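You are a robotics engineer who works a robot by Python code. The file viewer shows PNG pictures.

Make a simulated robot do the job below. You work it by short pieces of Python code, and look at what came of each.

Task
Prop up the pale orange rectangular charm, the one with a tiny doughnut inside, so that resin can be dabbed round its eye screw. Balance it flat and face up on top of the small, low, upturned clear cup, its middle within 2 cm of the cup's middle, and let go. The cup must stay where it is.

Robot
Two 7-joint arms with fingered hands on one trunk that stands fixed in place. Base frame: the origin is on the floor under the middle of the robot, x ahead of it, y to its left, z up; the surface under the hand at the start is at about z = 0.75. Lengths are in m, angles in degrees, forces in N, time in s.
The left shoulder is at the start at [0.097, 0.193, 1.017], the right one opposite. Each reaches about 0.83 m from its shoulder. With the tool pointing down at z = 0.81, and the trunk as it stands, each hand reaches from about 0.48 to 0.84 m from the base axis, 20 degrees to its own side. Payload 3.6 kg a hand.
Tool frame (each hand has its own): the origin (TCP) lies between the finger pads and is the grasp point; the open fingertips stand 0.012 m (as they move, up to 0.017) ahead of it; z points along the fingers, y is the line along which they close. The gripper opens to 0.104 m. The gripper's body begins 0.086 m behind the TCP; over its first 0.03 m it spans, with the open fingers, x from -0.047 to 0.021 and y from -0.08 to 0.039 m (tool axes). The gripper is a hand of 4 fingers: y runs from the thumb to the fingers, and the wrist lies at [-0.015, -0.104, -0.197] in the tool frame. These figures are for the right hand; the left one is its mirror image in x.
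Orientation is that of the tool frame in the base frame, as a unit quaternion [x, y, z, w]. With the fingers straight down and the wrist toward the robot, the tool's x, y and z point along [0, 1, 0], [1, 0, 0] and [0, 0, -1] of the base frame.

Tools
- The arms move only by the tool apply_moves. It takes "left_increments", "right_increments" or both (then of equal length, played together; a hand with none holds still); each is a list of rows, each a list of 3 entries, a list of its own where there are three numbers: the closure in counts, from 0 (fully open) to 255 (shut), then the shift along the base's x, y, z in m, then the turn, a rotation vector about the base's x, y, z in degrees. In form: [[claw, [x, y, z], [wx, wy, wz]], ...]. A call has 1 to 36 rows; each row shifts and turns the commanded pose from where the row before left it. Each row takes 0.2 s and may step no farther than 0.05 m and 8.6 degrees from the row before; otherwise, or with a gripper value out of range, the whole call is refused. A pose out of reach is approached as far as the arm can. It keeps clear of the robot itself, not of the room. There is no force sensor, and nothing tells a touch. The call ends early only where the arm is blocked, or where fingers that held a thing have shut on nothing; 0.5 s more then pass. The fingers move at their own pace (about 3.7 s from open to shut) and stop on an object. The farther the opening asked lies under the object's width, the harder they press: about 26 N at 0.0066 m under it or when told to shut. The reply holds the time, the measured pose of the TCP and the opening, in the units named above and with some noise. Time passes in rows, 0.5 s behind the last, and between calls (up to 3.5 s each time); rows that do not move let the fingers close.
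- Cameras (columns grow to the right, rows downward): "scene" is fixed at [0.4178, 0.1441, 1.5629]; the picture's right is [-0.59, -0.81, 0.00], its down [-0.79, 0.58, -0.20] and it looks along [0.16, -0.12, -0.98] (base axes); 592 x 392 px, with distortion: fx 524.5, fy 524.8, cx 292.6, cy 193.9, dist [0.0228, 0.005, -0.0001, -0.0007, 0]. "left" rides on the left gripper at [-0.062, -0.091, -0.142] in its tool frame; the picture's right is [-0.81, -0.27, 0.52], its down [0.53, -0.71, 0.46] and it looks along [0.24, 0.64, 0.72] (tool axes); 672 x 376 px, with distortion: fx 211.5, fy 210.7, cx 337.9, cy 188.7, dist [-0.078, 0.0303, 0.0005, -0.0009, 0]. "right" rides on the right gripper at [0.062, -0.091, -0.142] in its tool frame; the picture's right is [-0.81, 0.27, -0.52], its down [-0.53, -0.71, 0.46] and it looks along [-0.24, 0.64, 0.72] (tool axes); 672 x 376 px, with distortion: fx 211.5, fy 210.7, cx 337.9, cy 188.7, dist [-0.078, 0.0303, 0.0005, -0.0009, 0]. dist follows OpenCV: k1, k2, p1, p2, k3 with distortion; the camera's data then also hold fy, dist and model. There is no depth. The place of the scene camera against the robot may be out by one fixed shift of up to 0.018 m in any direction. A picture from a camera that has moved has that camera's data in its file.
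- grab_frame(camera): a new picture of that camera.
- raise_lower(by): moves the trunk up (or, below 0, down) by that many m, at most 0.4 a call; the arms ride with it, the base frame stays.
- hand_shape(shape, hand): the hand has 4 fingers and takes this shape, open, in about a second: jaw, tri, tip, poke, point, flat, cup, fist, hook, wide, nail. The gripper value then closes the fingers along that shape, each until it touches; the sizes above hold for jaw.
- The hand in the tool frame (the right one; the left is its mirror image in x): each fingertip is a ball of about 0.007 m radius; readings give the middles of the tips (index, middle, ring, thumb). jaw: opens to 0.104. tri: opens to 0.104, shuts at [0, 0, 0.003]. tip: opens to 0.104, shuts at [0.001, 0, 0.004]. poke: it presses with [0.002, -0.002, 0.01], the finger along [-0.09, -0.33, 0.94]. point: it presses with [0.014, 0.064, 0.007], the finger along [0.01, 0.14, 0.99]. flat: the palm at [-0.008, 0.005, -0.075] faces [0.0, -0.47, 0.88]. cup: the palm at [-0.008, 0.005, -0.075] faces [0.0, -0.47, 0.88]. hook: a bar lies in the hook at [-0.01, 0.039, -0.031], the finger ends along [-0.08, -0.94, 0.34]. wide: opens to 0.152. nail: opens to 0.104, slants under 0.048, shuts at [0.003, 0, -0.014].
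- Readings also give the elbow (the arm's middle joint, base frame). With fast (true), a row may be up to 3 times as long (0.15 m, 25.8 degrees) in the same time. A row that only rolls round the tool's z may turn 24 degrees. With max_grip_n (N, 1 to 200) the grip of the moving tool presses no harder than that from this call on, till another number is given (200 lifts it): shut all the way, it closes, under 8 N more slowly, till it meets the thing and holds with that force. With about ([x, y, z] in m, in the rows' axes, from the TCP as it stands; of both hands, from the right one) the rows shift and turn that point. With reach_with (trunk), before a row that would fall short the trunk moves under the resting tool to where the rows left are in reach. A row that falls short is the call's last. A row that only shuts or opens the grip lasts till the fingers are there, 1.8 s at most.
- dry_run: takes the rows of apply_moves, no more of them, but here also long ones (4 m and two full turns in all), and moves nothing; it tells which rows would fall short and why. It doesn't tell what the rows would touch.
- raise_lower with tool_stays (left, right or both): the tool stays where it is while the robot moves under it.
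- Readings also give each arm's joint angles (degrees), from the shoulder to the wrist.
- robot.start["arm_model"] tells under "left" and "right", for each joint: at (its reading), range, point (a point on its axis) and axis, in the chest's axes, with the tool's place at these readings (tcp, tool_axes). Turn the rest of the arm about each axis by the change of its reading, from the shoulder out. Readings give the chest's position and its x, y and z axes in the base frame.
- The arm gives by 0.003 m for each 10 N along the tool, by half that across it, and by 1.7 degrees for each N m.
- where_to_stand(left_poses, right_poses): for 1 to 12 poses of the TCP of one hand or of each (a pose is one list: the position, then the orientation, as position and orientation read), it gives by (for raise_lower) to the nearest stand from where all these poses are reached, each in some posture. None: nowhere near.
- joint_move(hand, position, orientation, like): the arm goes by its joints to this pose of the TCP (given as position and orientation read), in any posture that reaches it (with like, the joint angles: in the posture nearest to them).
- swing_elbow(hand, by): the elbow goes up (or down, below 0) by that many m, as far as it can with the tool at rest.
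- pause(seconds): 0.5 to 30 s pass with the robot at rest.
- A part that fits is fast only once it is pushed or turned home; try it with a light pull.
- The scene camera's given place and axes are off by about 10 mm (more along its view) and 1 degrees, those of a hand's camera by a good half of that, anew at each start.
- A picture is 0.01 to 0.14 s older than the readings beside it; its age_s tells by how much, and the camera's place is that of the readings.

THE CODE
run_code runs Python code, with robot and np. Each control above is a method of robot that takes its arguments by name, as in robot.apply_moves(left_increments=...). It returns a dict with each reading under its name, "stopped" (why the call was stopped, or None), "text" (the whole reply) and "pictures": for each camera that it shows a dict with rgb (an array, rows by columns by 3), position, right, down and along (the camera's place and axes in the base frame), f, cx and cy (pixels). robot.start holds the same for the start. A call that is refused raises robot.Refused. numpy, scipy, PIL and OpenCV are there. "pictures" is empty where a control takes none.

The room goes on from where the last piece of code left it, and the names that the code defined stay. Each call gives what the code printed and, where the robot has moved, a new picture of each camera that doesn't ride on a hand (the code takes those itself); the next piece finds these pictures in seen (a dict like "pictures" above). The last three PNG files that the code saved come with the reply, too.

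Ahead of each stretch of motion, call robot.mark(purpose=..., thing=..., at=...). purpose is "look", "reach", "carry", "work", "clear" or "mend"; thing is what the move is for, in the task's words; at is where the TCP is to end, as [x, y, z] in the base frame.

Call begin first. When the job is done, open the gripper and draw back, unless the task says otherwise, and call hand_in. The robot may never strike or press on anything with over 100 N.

Request:
begin()

```text
The code runs in /workdir/runs/start0.
time: 0.0
left_position: [0.503, 0.2935, 0.9855]
left_orientation: [0.707, 0.707, 0.0, 0.001]
left_width: 0.1038
left_shape: jaw
left_fingertips: [[-0.0068, 0.0577, 0.0028], [0.0112, 0.0595, 0.0044], [0.0281, 0.0607, 0.0002], [0.0008, -0.0598, 0.0018]]
left_joint angles: [99.8, 54.7, -17.5, 117.4, 65.8, -114.3, 35.6]
left_elbow: [0.2788, 0.4423, 0.9578]
right_position: [0.5144, -0.1546, 0.9908]
right_orientation: [0.707, 0.707, 0.0, 0.0]
right_width: 0.1038
right_shape: jaw
right_fingertips: [[0.006, 0.0576, 0.0036], [-0.0113, 0.059, 0.0033], [-0.0285, 0.0588, 0.0006], [-0.001, -0.0594, 0.0023]]
right_joint angles: [120.5, 42.6, -46.2, 118.6, -113.4, 112.8, -120.9]
right_elbow: [0.3434, -0.3884, 1.0126]
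trunk travel left (down, up): [-0.245, 0.291]
chest position: [0.0813, -0.0009, 1.0289]
chest axes: [[0.7984, -0.0002, -0.6021], [0.0002, 1.0, 0.0], [0.6021, -0.0001, 0.7984]]
at 0 s; pictures: scene
```

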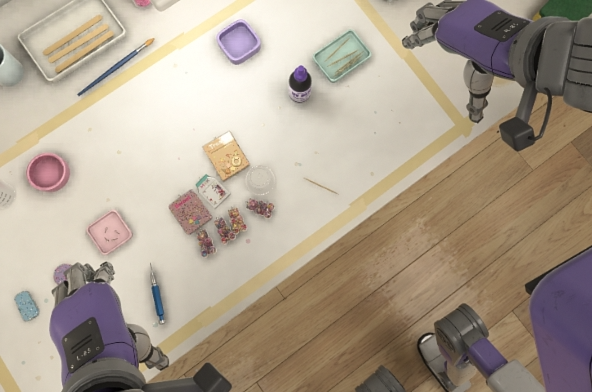

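```python
import cv2, json
from PIL import Image
print(robot.start.keys())
print({k:v for k,v in robot.start['pictures']['scene'].items() if k!='rgb'})
print(robot.start['arm_model'])
def save(name,rgb,box=None,s=1):
    if box: rgb=rgb[box[1]:box[3],box[0]:box[2]]
    im=cv2.resize(np.ascontiguousarray(rgb),None,fx=s,fy=s,interpolation=cv2.INTER_CUBIC)
    Image.fromarray(np.clip(im,0,255).astype(np.uint8)).save(name)
def grab(cam,n=1):
    ps=[robot.grab_frame(camera=cam)['pictures'][cam] for _ in range(n)]
    p=dict(ps[-1]); p['rgb']=np.mean([q['rgb'].astype(np.float32) for q in ps],axis=0)
    return p
S0=grab('scene',8)
save('s.png',S0['rgb'],(150,110,330,270),6)
L0=grab('left',2);R0=grab('right',2)
save('l.png',L0['rgb'],None,2);save('r.png',R0['rgb'],None,2)
print({k:v for k,v in L0.items() if k!='rgb'})
print({k:v for k,v in R0.items() if k!='rgb'})
```

```text
dict_keys(['stopped', 'text', 'time', 'left_position', 'left_orientation', 'left_width', 'left_shape', 'left_fingertips', 'left_joint angles', 'left_elbow', 'right_position', 'right_orientation', 'right_width', 'right_shape', 'right_fingertips', 'right_joint angles', 'right_elbow', 'trunk travel left (down, up)', 'chest position', 'chest axes', 'pictures', 'arm_model'])
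{'position': array([0.4178, 0.1441, 1.5629]), 'right': array([-0.589 , -0.8081,  0.    ]), 'down': array([-0.7922,  0.5774, -0.1974]), 'along': array([ 0.1595, -0.1163, -0.9803]), 'f': 524.5, 'cx': 292.6, 'cy': 193.9, 'fy': 524.8, 'dist': array([ 0.0228,  0.005 , -0.0001, -0.0007,  0.    ]), 'model': 'radial', 'age_s': 0.073}
{'left': {'at': [99.79, 54.65, -17.48, 117.39, 65.8, -114.35, 35.56], 'range': [[-66.0, 170.0], [-23.0, 147.0], [-147.0, 147.0], [2.0, 144.0], [-164.0, 164.0], [-115.0, 115.0], [-172.0, 172.0]], 'point': [[0.02, 0.1246, 0.0], [0.02, 0.1926, 0.0], [0.0734, 0.269, 0.0092], [0.2002, 0.442, 0.0593], [0.1983, 0.412, 0.1512], [0.1607, 0.3083, 0.313], [0.2136, 0.3083, 0.2979]], 'axis': [[0.0, -1.0, 0.0], [-0.1701, 0.0, 0.9854], [-0.5701, -0.8157, -0.0984], [0.8178, -0.5518, -0.1637], [0.192, 0.5296, -0.8263], [-0.1597, -0.8138, -0.5587], [-0.9614, -0.0004, 0.2753]], 'slides': [False, False, False, False, False, False, False], 'tcp': [0.3629, 0.2934, 0.2184], 'tool_axes': [[-0.0006, 1.0, -0.0005], [0.7984, 0.0007, 0.6021], [0.6021, 0.0, -0.7984]]}, 'right': {'at': [120.51, 42.55, -46.24, 118.62, -113.42, 112.83, -120.88], 'range': [[-66.0, 170.0], [-23.0, 147.0], [-147.0, 147.0], [2.0, 144.0], [-164.0, 164.0], [-115.0, 115.0], [-172.0, 172.0]], 'point': [[0.02, -0.1246, 0.0], [0.02, -0.1926, 0.0], [0.0794, -0.2559, 0.035], [0.22, -0.3881, 0.1413], [0.2149, -0.3251, 0.2144], [0.1673, -0.1702, 0.3244], [0.2202, -0.1702, 0.3092]], 'axis': [[0.0, -1.0, 0.0], [0.5077, 0.0, -0.8615], [0.6346, -0.6763, 0.374], [-0.7697, -0.5095, 0.3848], [-0.2428, 0.791, 0.5615], [-0.236, 0.5133, -0.8251], [0.9614, -0.0002, -0.2751]], 'slides': [False, False, False, False, False, False, False], 'tcp': [0.3695, -0.1552, 0.2298], 'tool_axes': [[0.0002, 1.0, 0.0001], [0.7983, -0.0002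, 0.6023], [0.6023, -0.0001, -0.7983]]}}
{'position': array([0.4118, 0.2311, 1.1263]), 'right': array([-0.2737, -0.8106, -0.5179]), 'down': array([-0.7129,  0.5324, -0.4565]), 'along': array([ 0.6458,  0.2442, -0.7234]), 'f': 211.5, 'cx': 337.9, 'cy': 188.7, 'fy': 210.7, 'dist': array([-0.078 ,  0.0303,  0.0005, -0.0009,  0.    ]), 'model': 'radial', 'age_s': 0.047}
{'position': array([ 0.4249, -0.0926,  1.133 ]), 'right': array([ 0.2757, -0.8099,  0.5177]), 'down': array([-0.7126, -0.5337, -0.4553]), 'along': array([ 0.6451, -0.2434, -0.7243]), 'f': 211.5, 'cx': 337.9, 'cy': 188.7, 'fy': 210.7, 'dist': array([-0.078 ,  0.0303,  0.0005, -0.0009,  0.    ]), 'model': 'radial', 'age_s': 0.025}
at 0 s; pictures: s.png, l.png, r.png
```

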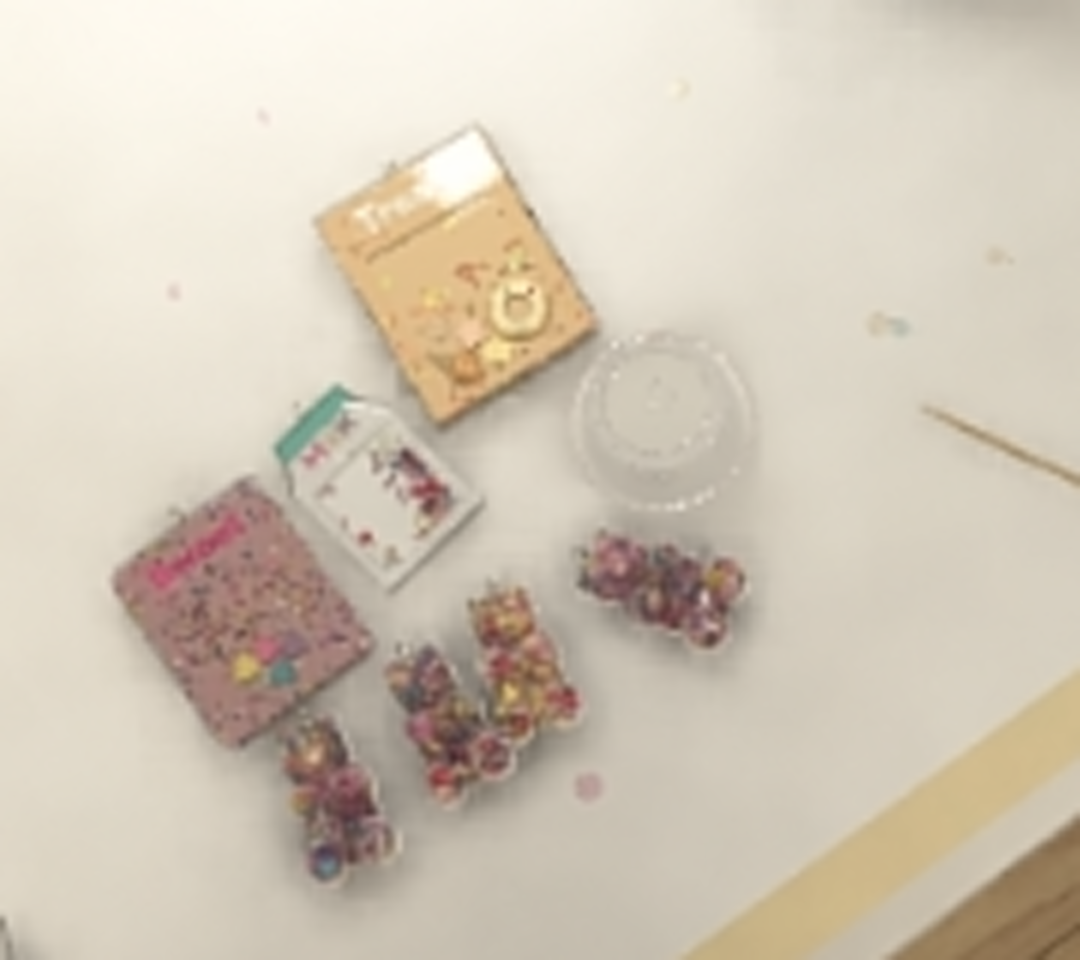

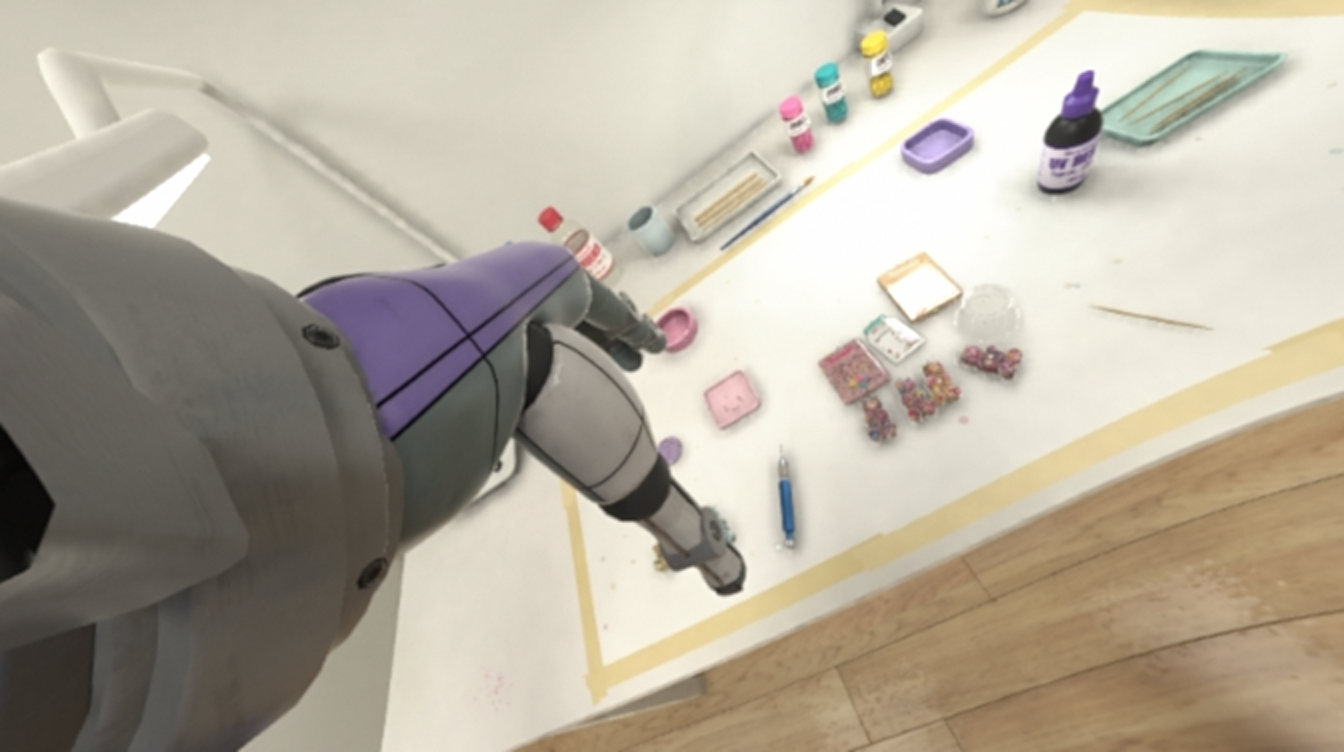

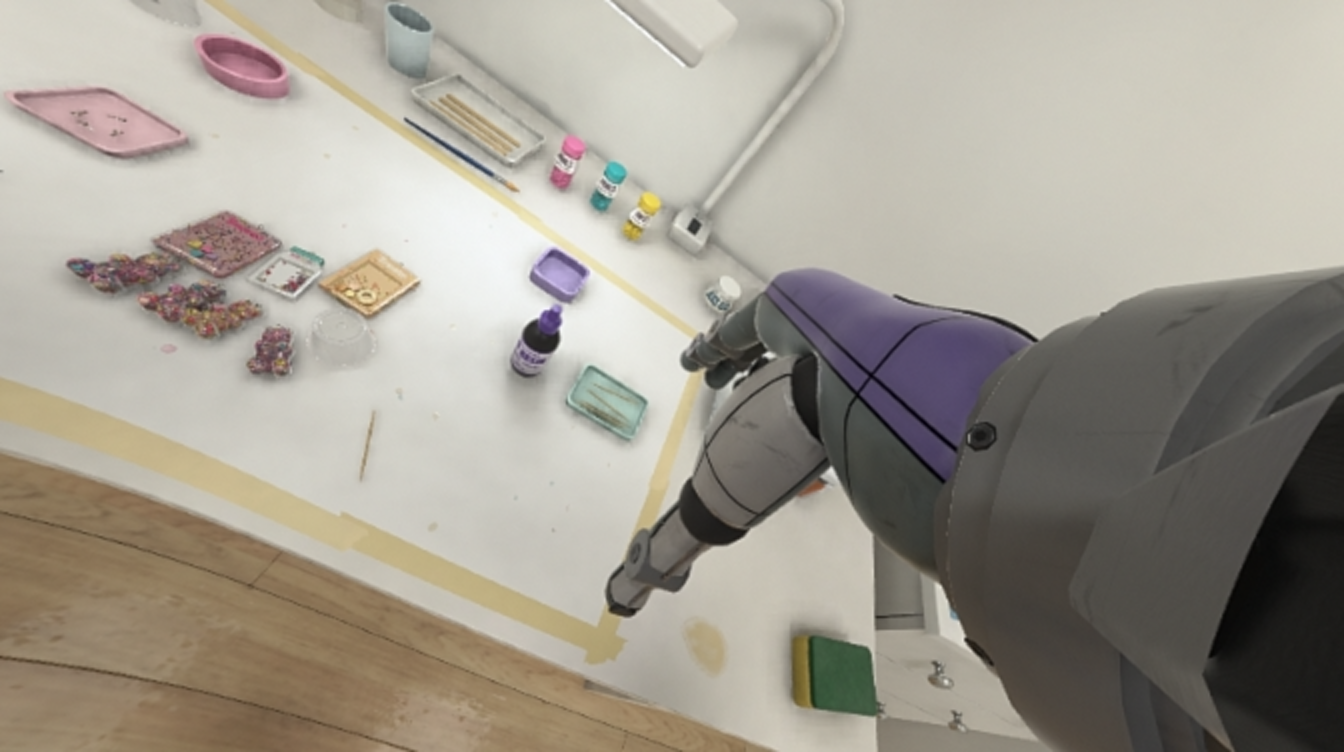

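```python
L0=grab('left',8);R0=grab('right',8)
def K(p): return np.array([[p['f'],0,p['cx']],[0,p['fy'],p['cy']],[0,0,1]])
def Rm(p): return np.array([p['right'],p['down'],p['along']])
def ray(p,uv):
    n=cv2.undistortPointsIter(np.array(uv,float).reshape(-1,1,2),K(p),np.array(p['dist']),None,None,(3,100,1e-9)).reshape(-1,2)
    d=np.c_[n,np.ones(len(n))]@Rm(p)
    return d/np.linalg.norm(d,axis=1,keepdims=True)
def onz(p,uv,z):
    d=ray(p,uv); return p['position']+d*((z-p['position'][2])/d[:,2:3])
def proj(p,X):
    Xc=(np.array(X,float).reshape(-1,3)-p['position'])@Rm(p).T
    x=Xc[:,0]/Xc[:,2];y=Xc[:,1]/Xc[:,2];r2=x*x+y*y
    k1,k2,p1,p2,k3=p['dist']
    f=1+k1*r2+k2*r2**2+k3*r2**3
    xd=x*f+2*p1*x*y+p2*(r2+2*x*x); yd=y*f+p1*(r2+2*y*y)+2*p2*x*y
    return np.c_[p['f']*xd+p['cx'],p['fy']*yd+p['cy']]
def ortho(p,z,x0,x1,y0,y1,res):
    xs=np.arange(x1,x0,-res);ys=np.arange(y1,y0,-res)
    Y,X=np.meshgrid(ys,xs)
    uv=proj(p,np.c_[X.ravel(),Y.ravel(),np.full(X.size,z)]).astype(np.float32)
    return cv2.remap(p['rgb'].astype(np.float32),uv[:,0].reshape(X.shape),uv[:,1].reshape(X.shape),cv2.INTER_CUBIC)
save('l.png',L0['rgb'],(400,110,530,230),8);save('r.png',R0['rgb'],(100,100,230,200),8)
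save('o.png',np.hstack([ortho(p,0.75,0.40,0.85,-0.2,0.35,0.001) for p in (S0,L0,R0)]))
```

```text
at 0 s; pictures: l.png, r.png, o.png
```

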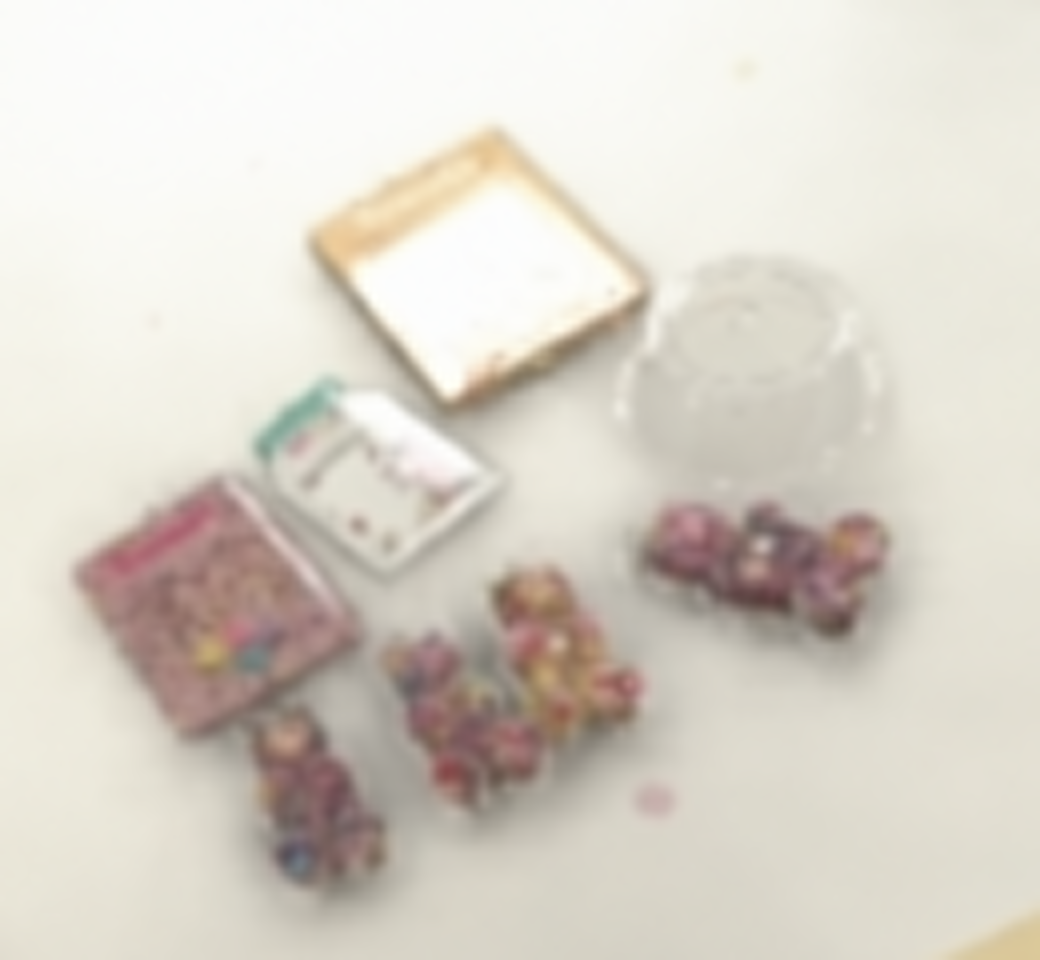

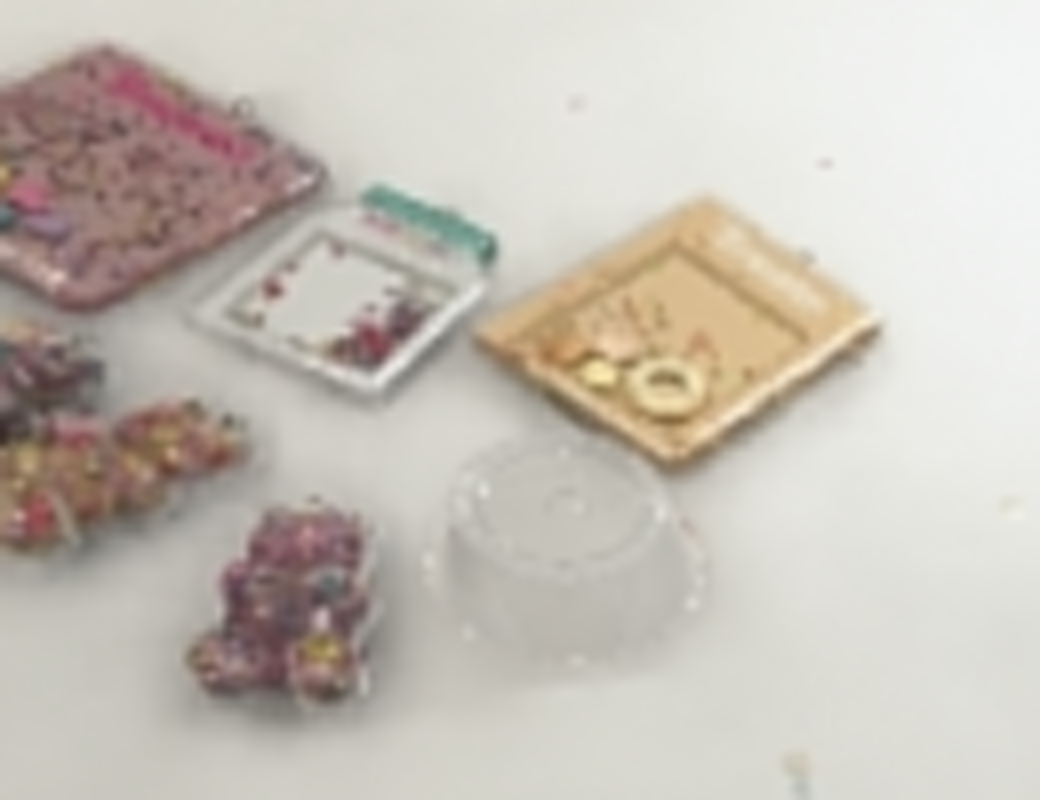

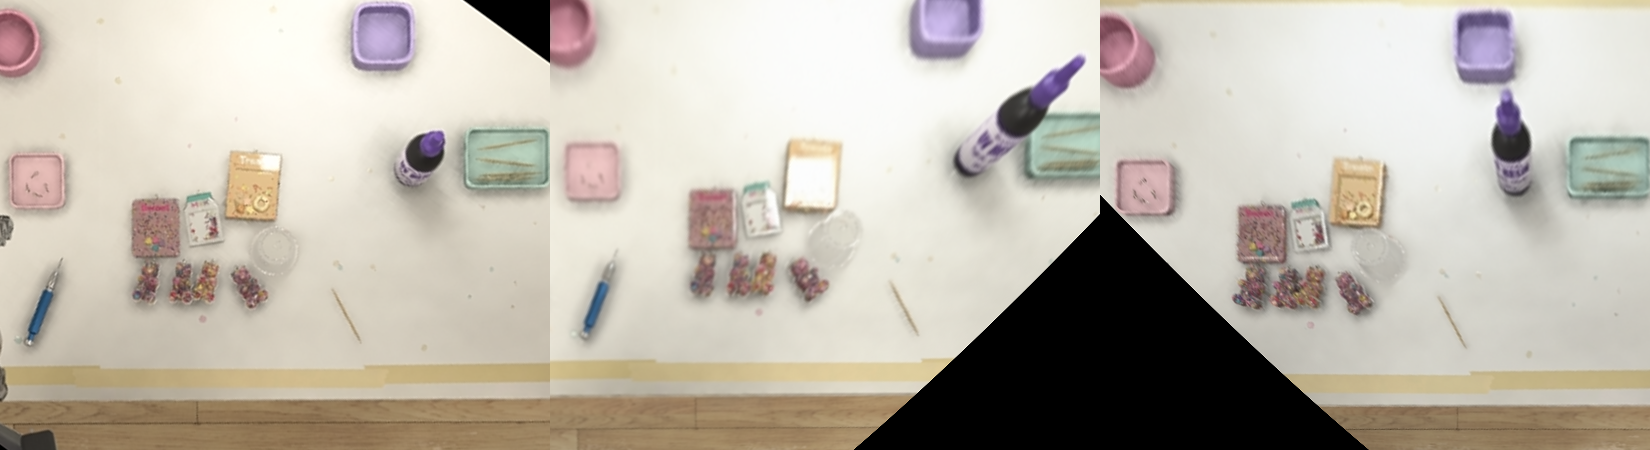

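```python
for h,d,yaw in (('left',[0.667-0.503,0.093-0.2935,0.83-0.9855],-94),('right',[0.667-0.5144,0.093+0.1546,0.83-0.9908],86)):
    r=robot.dry_run(**{h+'_increments':[[90,d,[0,0,yaw]],[90,[0,0,-0.065],[0,0,0]],[90,[0,0,0.045],[0,0,0]],[90,[-0.065,-0.02,0],[0,0,0]],[90,[0,0,-0.02],[0,0,0]]]})
    print(h,r['text'])
def hp(im):
    g=im.astype(np.float32); b=cv2.GaussianBlur(g,(0,0),12)
    return 160+(g-b)*5
for n,p in (('a',S0),('b',L0),('c',R0)):
    save(n+'.png',hp(ortho(p,0.75,0.42,1.0,-0.35,0.5,0.0006)))
```

```text
left every row is in reach
left fingertips at the last pose, as now bent (base frame): [[0.591, 0.015, 0.787], [0.608, 0.013, 0.786], [0.625, 0.011, 0.79], [0.605, 0.132, 0.788]]
right right hand would fall short: row 1, 2, 3, 4, 5 (row 1: joint 7 at its end (1 is at the shoulder); short by 0.131 m and 34.0 degrees; another posture of the arm reaches the last pose; with reach_with the robot looks for a place from which the rows are in reach)
right fingertips at the last pose, as now bent (base frame): [[0.6, 0.131, 0.787], [0.617, 0.13, 0.786], [0.634, 0.129, 0.79], [0.598, 0.014, 0.788]]
at 0 s; pictures: scene, a.png, b.png, c.png
```

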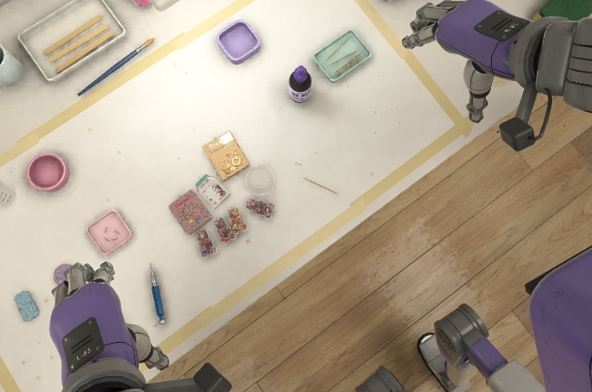

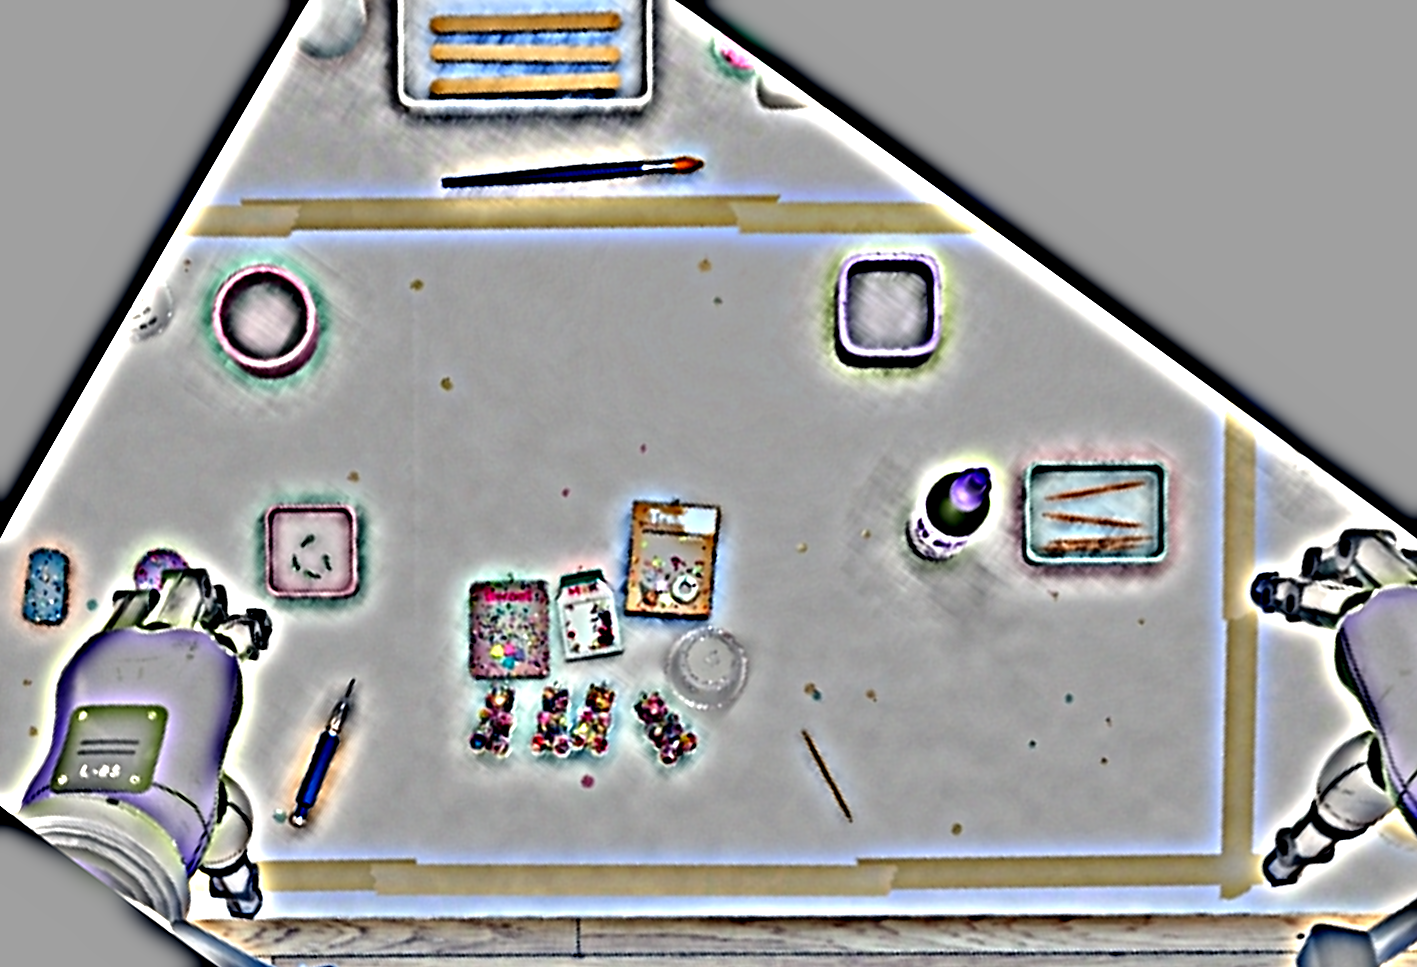

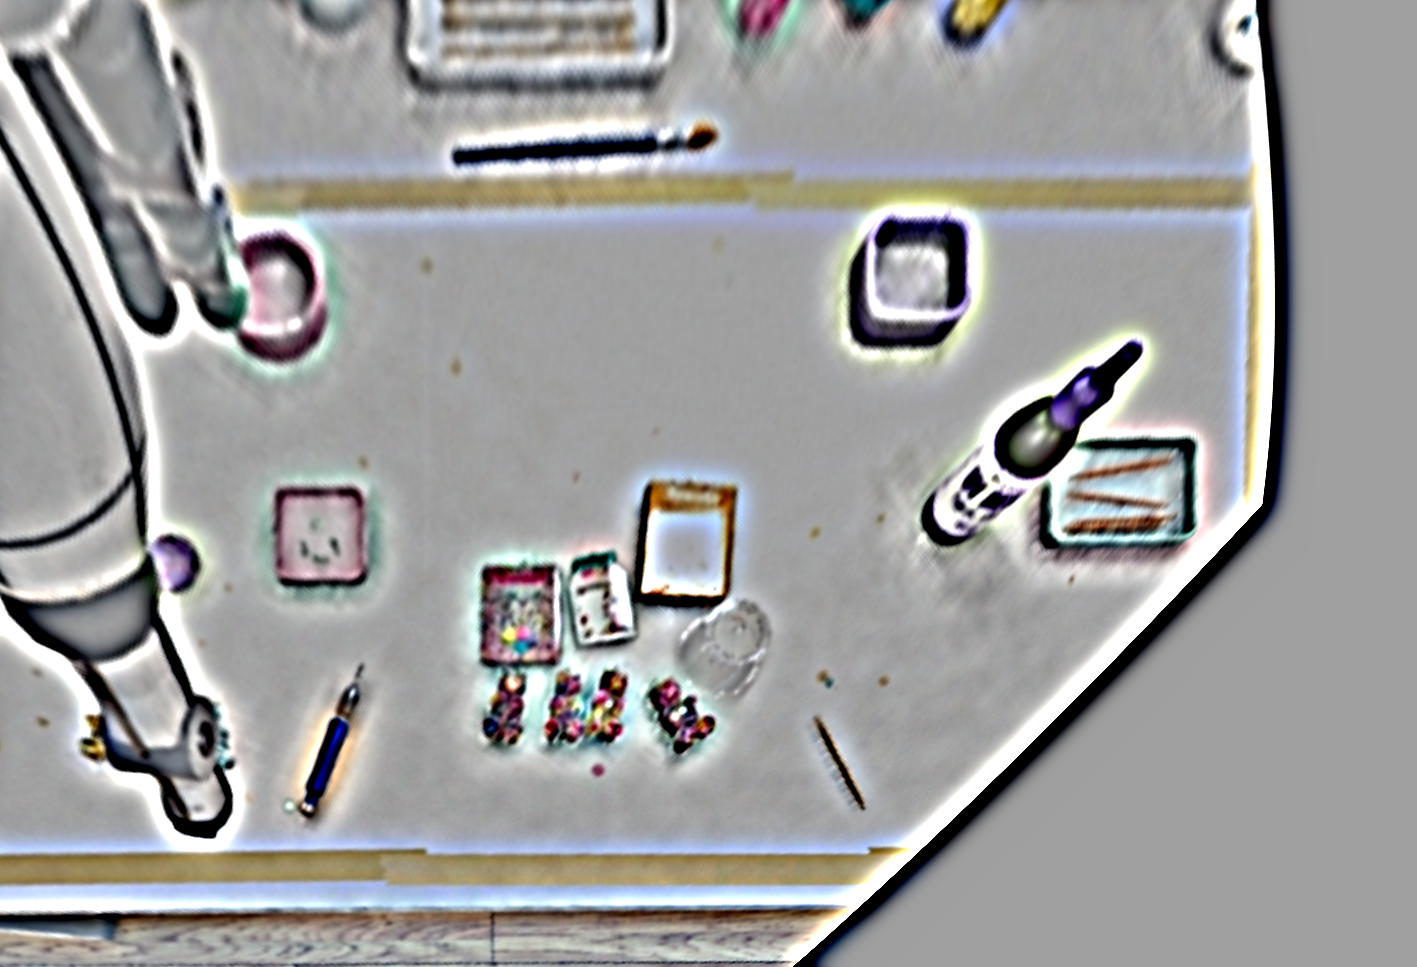

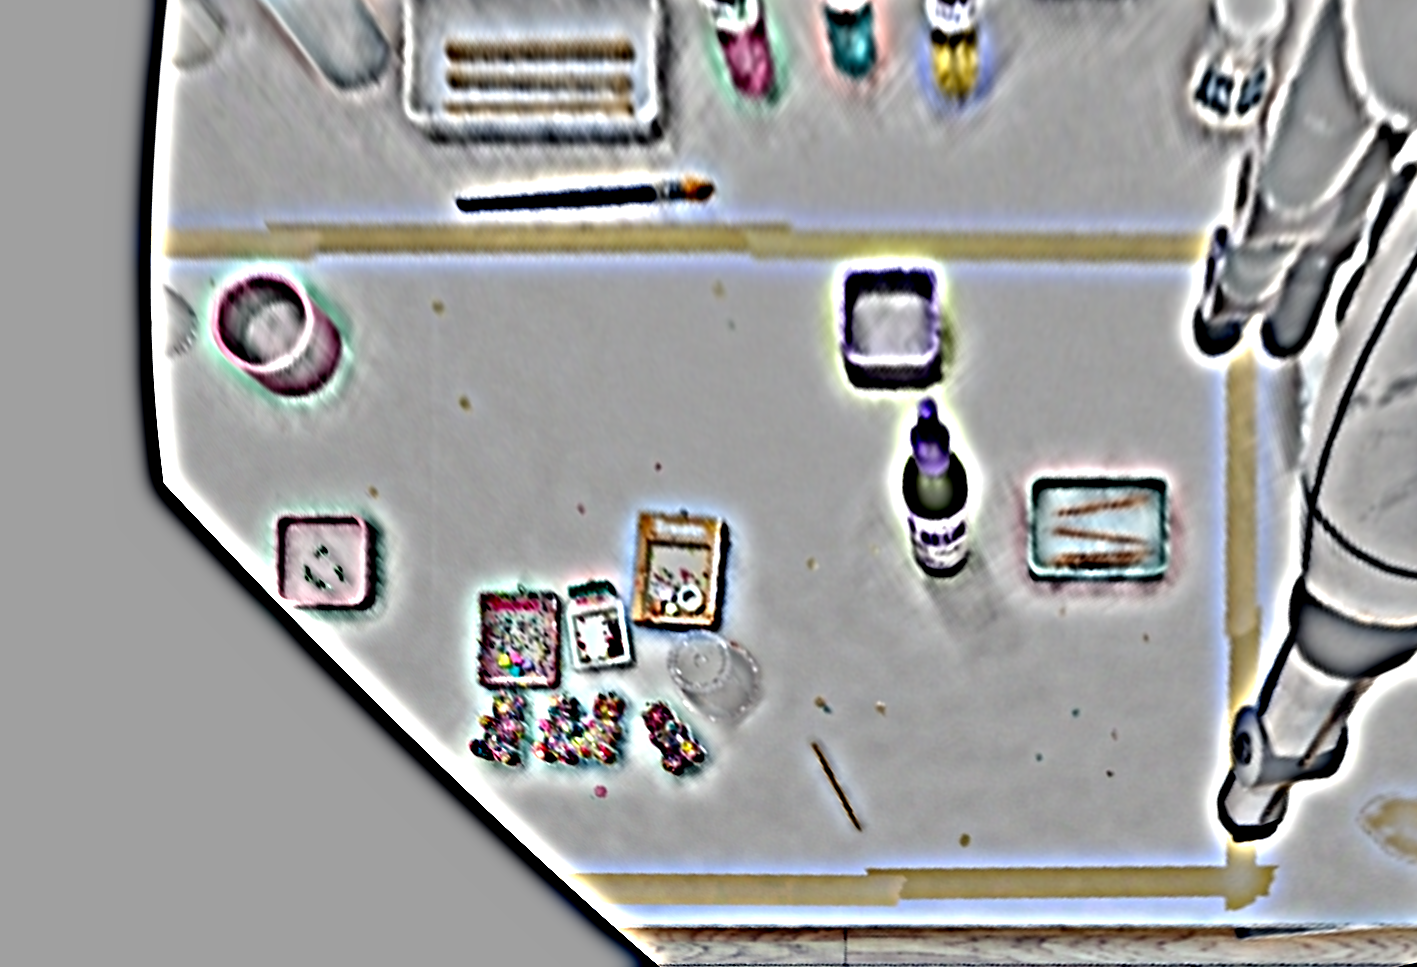

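```python
from scipy.optimize import least_squares
from scipy.spatial.transform import Rotation as Rot
def o2w(c): return [1.0-c[1]*0.0006,0.5-c[0]*0.0006,0.75]
spots={ 'a':[(417,285),(427,266),(438,306)],'b':[(446,383),(456,366),(464,403)],'c':[(353,476),(363,462),(373,492)],
 'd':[(566,492),(576,476),(581,509)],'e':[(643,448),(655,431),(658,467)],'f':[(705,265),(718,244),(718,290)],
 'g':[(801,547),(815,532),(812,564)],'h':[(587,781),(598,770),(600,791)],'i':[(871,695),(884,681),(880,708)],
 'j':[(957,829),None,(964,840)],'k':[(1068,698),None,(1075,712)],'l':[(1104,761),None,(1110,773)],'m':[(1141,621),None,(1146,637)],
 'n':[(866,534),(881,519),None],'o':[(1055,595),(1072,579),(1063,610)],'p':[(1032,743),None,(1039,757)],'q':[(813,691),(825,679),(823,705)],'r':[(33,731),(42,721),None]}
def refine(p,uv,r=4):
    im=p['rgb'].mean(2); u,v=uv
    u0,v0=int(round(u)),int(round(v))
    if u0<r or v0<r or u0>=im.shape[1]-r or v0>=im.shape[0]-r: return None,0
    P=im[v0-r:v0+r+1,u0-r:u0+r+1]; yy,xx=np.mgrid[-r:r+1,-r:r+1]
    def f(q): return (q[0]+q[1]*xx+q[2]*yy-q[3]*np.exp(-((xx-q[4])**2+(yy-q[5])**2)/(2*q[6]**2))-P).ravel()
    s=least_squares(f,[np.median(P),0,0,10,u-u0,v-v0,1.3])
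    return np.array([u0+s.x[4],v0+s.x[5]]),s.x[3]/np.std(s.fun)
views={'S0':('scene',S0),'L0':('left',L0),'R0':('right',R0)}
obs=[]
for k,cs in spots.items():
    for vn,c in zip(('S0','L0','R0'),cs):
        if c is None: continue
        p=views[vn][1]; uv=proj(p,o2w(c))[0]; uv2,snr=refine(p,uv)
        if uv2 is None or np.linalg.norm(uv2-uv)>1.2: print('bad',k,vn); uv2=uv
        obs.append((k,vn,uv2,0.25))
def z2p(c,box,s): return np.array([(c[0]+.5)/s-.5+box[0],(c[1]+.5)/s-.5+box[1]])
free={'cup':[(659,396),(745,319),(564,503)],'FL':[(313,219),(307,235),(706,192)],'FR':[(476,123),(496,124),(884,316)],'NR':[(598,322),(652,287),(672,462)],'NL':[(440,422),(450,403),(470,333)]}
for k,cs in free.items():
    for vn,c,box,s in zip(('S0','L0','R0'),cs,((150,110),(400,110),(100,100)),(6,8,8)):
        obs.append((k,vn,z2p(c,box,s),0.5))
def corr(p,d):
    R=Rm(p); q=dict(p); q['position']=p['position']+d[:3]@R
    R2=Rot.from_rotvec(d[3:]).as_matrix()@R
    q['right'],q['down'],q['along']=R2
    return q
def BA(obs,extra=None,verbose=True):
    fl=sorted({o[0] for o in obs if o[0] not in free}); fr=sorted({o[0] for o in obs if o[0] in free})
    vs=[v for v in views if views[v][0]!='scene']
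    x0=[0]*18+[0.75]+[0]*(6*len(vs)); idx={}
    for k in fl+fr:
        o=[o for o in obs if o[0]==k][0]; X=onz(views[o[1]][1],o[2],0.75)[0]
        idx[k]=len(x0); x0+=list(X[:2] if k in fl else X)
    ci={'scene':0,'left':6,'right':12}
    def un(x):
        cams={}
        for v,(c,p) in views.items():
            d=x[ci[c]:ci[c]+6].copy()
            if v in vs: j=19+6*vs.index(v); d=d+x[j:j+6]
            cams[v]=corr(p,d)
        pts={k:(np.r_[x[idx[k]:idx[k]+2],x[18]] if k in fl else x[idx[k]:idx[k]+3]) for k in idx}
        return cams,pts
    def f(x):
        cams,pts=un(x)
        r=[(proj(cams[v],pts[k])[0]-uv)/s for k,v,uv,s in obs]
        r+= [x[0:3]/0.012,x[3:6]/np.radians(0.8),x[6:9]/0.004,x[9:12]/np.radians(0.45),x[12:15]/0.004,x[15:18]/np.radians(0.45),[(x[18]-0.75)/0.006]]
        for i in range(len(vs)): j=19+6*i; r+=[x[j:j+3]/0.0005,x[j+3:j+6]/np.radians(0.1)]
        if extra: r+=extra(cams,pts,x)
        return np.concatenate(r)
    s=least_squares(f,np.array(x0,float),x_scale=0.001,loss='soft_l1',f_scale=2)
    cov=np.linalg.inv(s.jac.T@s.jac); sd=np.sqrt(np.diag(cov))
    cams,pts=un(s.x)
    if verbose:
        print('table',s.x[18].round(4),sd[18].round(4),'cost',s.cost)
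        for c in ci: print(c,(s.x[ci[c]:ci[c]+3]*1000).round(1),np.degrees(s.x[ci[c]+3:ci[c]+6]).round(2))
        for k in fr: print(k,pts[k].round(4),sd[idx[k]:idx[k]+3].round(4))
        print([(k,v,(proj(cams[v],pts[k])[0]-uv).round(1)) for k,v,uv,s_ in obs if np.linalg.norm(proj(cams[v],pts[k])[0]-uv)>2.5*s_])
    return cams,pts,s.x
cams,pts,xx_=BA(obs)
```

```text
bad g S0
bad h R0
bad o R0
bad q S0
bad q L0
table 0.7493 0.0046 cost 18.962709181646126
scene [-3.3 -5.7  5. ] [ 0.41 -0.64 -0.01]
left [1.5 2.4 0.1] [ 0.65 -0.53 -0.44]
right [ 1.7 -2.2 -1.2] [-0.26 -0.07  0.09]
FL [0.6916 0.1147 0.7577] [0.0047 0.0035 0.0048]
FR [0.6876 0.0648 0.759 ] [0.0046 0.0035 0.0047]
NL [0.6272 0.1191 0.7576] [0.0041 0.0034 0.0047]
NR [0.6247 0.0705 0.7587] [0.0041 0.0033 0.0047]
cup [0.5959 0.0709 0.7755] [0.0038 0.0033 0.0045]
[]
at 0 s; pictures: none, as the robot has not moved
```

```python
def show(r):
    print(r['stopped'],{k:r[k] for k in ('time','left_position','left_orientation','left_width','left_fingertips','left_joint angles','left_elbow')})
T=np.array([0.659,0.092,0.805])
robot.mark(purpose='reach',thing='pale orange rectangular charm',at=T.tolist())
r=robot.hand_shape(shape='tri',hand='left'); show(r); r0=r
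L0t=grab('left',4)
P=np.array([0.503,0.2935,0.9852])
n=18; t=np.arange(n+1)/n
v=np.minimum(1,np.minimum(np.arange(1,n+1)/3.5,np.arange(n,0,-1)/5)); s=np.r_[0,np.cumsum(v)]/v.sum()
sz=s**1.35
path=np.c_[P[0]+(T-P)[0]*s,P[1]+(T-P)[1]*s,P[2]+(T-P)[2]*sz]
rows=[[int(round(88*s[i+1])),(path[i+1]-path[i]).tolist(),[0,0,-94.4*(s[i+1]-s[i])]] for i in range(n)]
d=robot.dry_run(left_increments=rows); print(d['text'])
if 'every row is in reach' in d['text']:
    r1=robot.apply_moves(left_increments=rows); show(r1)
    L1=grab('left',8); S1=grab('scene',8); R1=grab('right',8)
    save('l.png',L1['rgb'],None,2); save('r.png',R1['rgb'],(0,0,336,220),4)
```

```text
None {'time': 0.9, 'left_position': [0.5029, 0.2936, 0.9855], 'left_orientation': [0.707, 0.707, 0.0, 0.001], 'left_width': 0.102, 'left_fingertips': [[-0.0098, 0.058, 0.0029], [0.0088, 0.06, 0.0042], [0.0245, -0.0086, -0.0512], [0.0008, -0.0598, 0.0018]], 'left_joint angles': [99.8, 54.7, -17.5, 117.4, 65.8, -114.3, 35.6], 'left_elbow': [0.2788, 0.4423, 0.9578]}
every row is in reach
left fingertips at the last pose, as now bent (base frame): [[0.645, 0.035, 0.802], [0.663, 0.032, 0.801], [0.684, 0.098, 0.856], [0.663, 0.151, 0.803]]
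None {'time': 4.9, 'left_position': [0.6583, 0.0918, 0.806], 'left_orientation': [0.999, -0.039, -0.002, 0.0], 'left_width': 0.0694, 'left_fingertips': [[-0.0089, 0.0411, 0.0037], [0.0092, 0.0417, 0.0039], [0.025, -0.0071, -0.0554], [0.0001, -0.0424, 0.0028]], 'left_joint angles': [112.3, 13.7, -44.6, 39.5, 84.2, -94.1, -73.9], 'left_elbow': [0.3997, 0.2472, 0.96]}
at 5 s; pictures: scene, l.png, r.png
```

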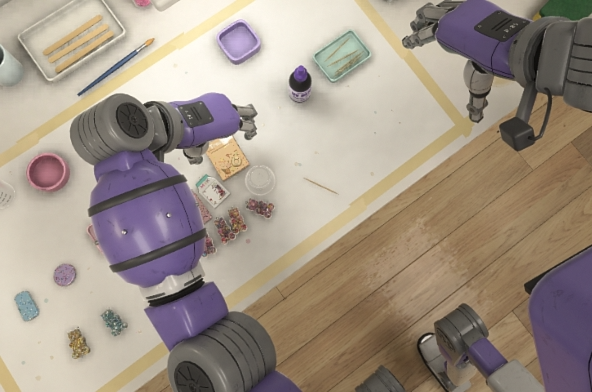

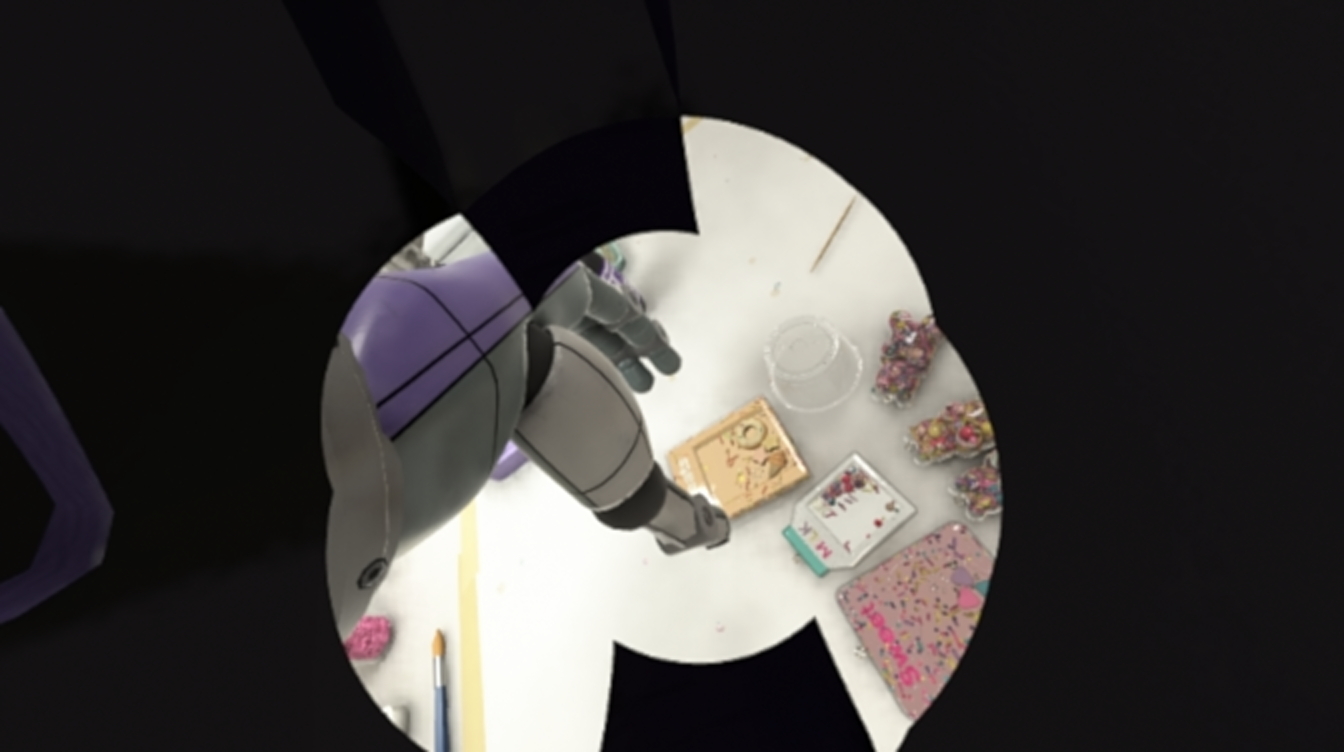

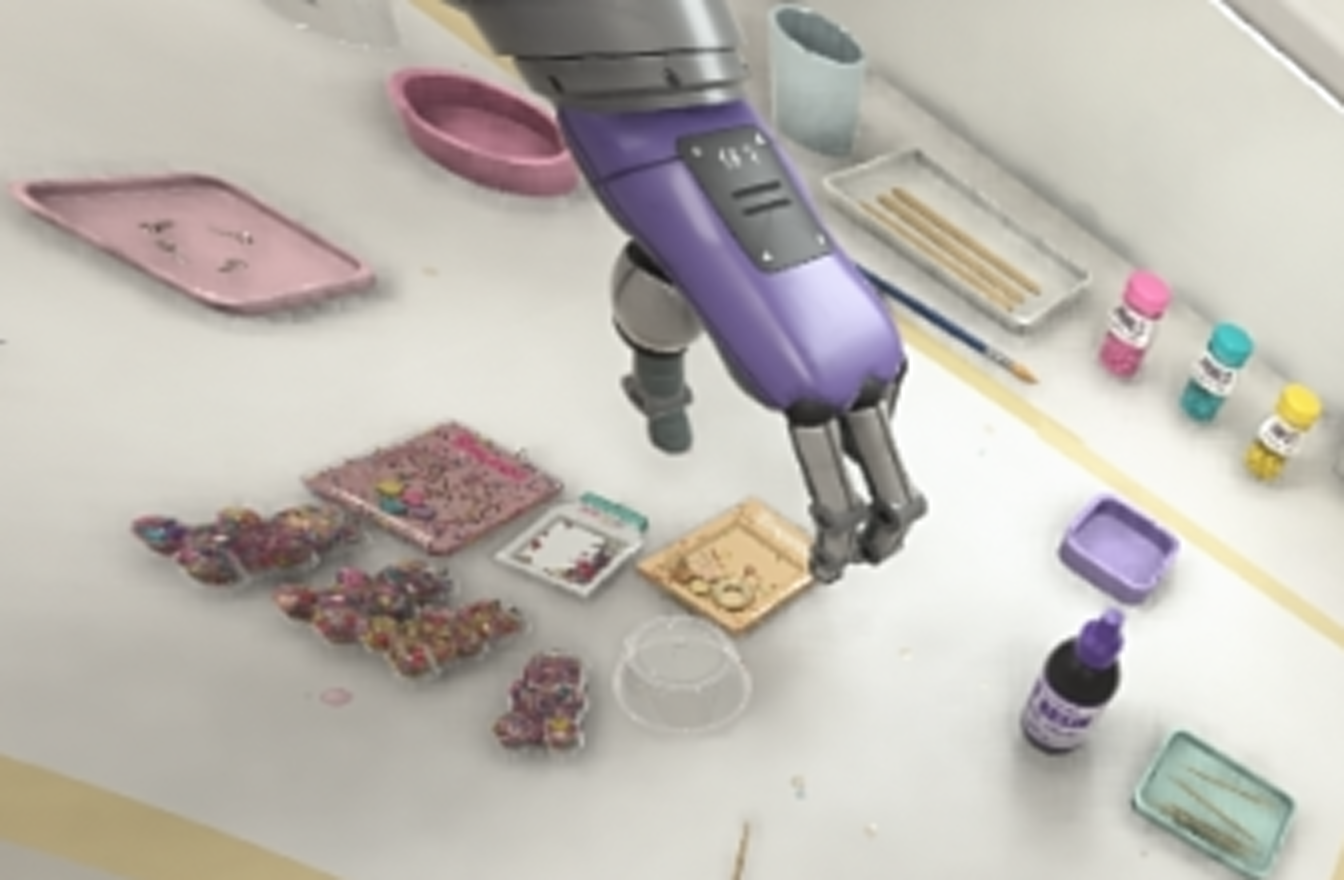

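```python
def rd(n=6):
    rs=[robot.grab_frame(camera='left') for _ in range(n)]
    return rs
rs=rd(); print(rs[0].keys())
def tips(r):
    return np.array(r['left_position'])+Rot.from_quat(r['left_orientation']).apply(np.array(r['left_fingertips']))
if 'left_position' in rs[0]:
    for q in rs: print(q['left_position'],q['left_orientation'],q['left_width'],q['left_fingertips'])
    tp1=np.mean([tips(q) for q in rs],0)
else: tp1=tips(r1)
print(tp1)
def over(name,p,box,s,pts3=(),balls=(),gain=None):
    im=p['rgb'][box[1]:box[3],box[0]:box[2]]
    if gain: im=255*(im/255)**gain
    im=np.clip(cv2.resize(np.ascontiguousarray(im),None,fx=s,fy=s,interpolation=cv2.INTER_CUBIC),0,255).astype(np.uint8)
    f=lambda X:(proj(p,X)-box[:2]+.5)*s-.5
    for X in pts3:
        u=f(X)[0]
        if np.all(np.abs(u)<5000): cv2.drawMarker(im,tuple(int(round(a)) for a in u),(255,0,0),cv2.MARKER_CROSS,8,1)
    for X in balls:
        d=X-p['position']; d/=np.linalg.norm(d); a=np.cross(d,[1,0,0]); a/=np.linalg.norm(a); b=np.cross(d,a)
        th=np.linspace(0,6.283,30)[:,None]
        cv2.polylines(im,[f(X+0.007*(a*np.cos(th)+b*np.sin(th))).round().astype(np.int32)],True,(0,255,0),1)
    Image.fromarray(im).save(name)
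over('l.png',corr(L1,xx_[6:12]),(270,90,470,330),5,pts.values(),tp1[[0,1,3]])
over('r.png',corr(R1,xx_[12:18]),(120,80,250,200),8,pts.values(),tp1[[0,1,3]])
over('s.png',corr(S1,xx_[0:6]),(170,90,290,210),8,pts.values(),tp1[[0,1,3]])
```

```text
dict_keys(['stopped', 'text', 'taken', 'pictures'])
[[0.64620825 0.0515195  0.80234203]
 [0.66420545 0.0495103  0.80206976]
 [0.68399871 0.09692077 0.8612985 ]
 [0.66169396 0.1340636  0.80319301]]
at 5 s; pictures: l.png, r.png, s.png
```

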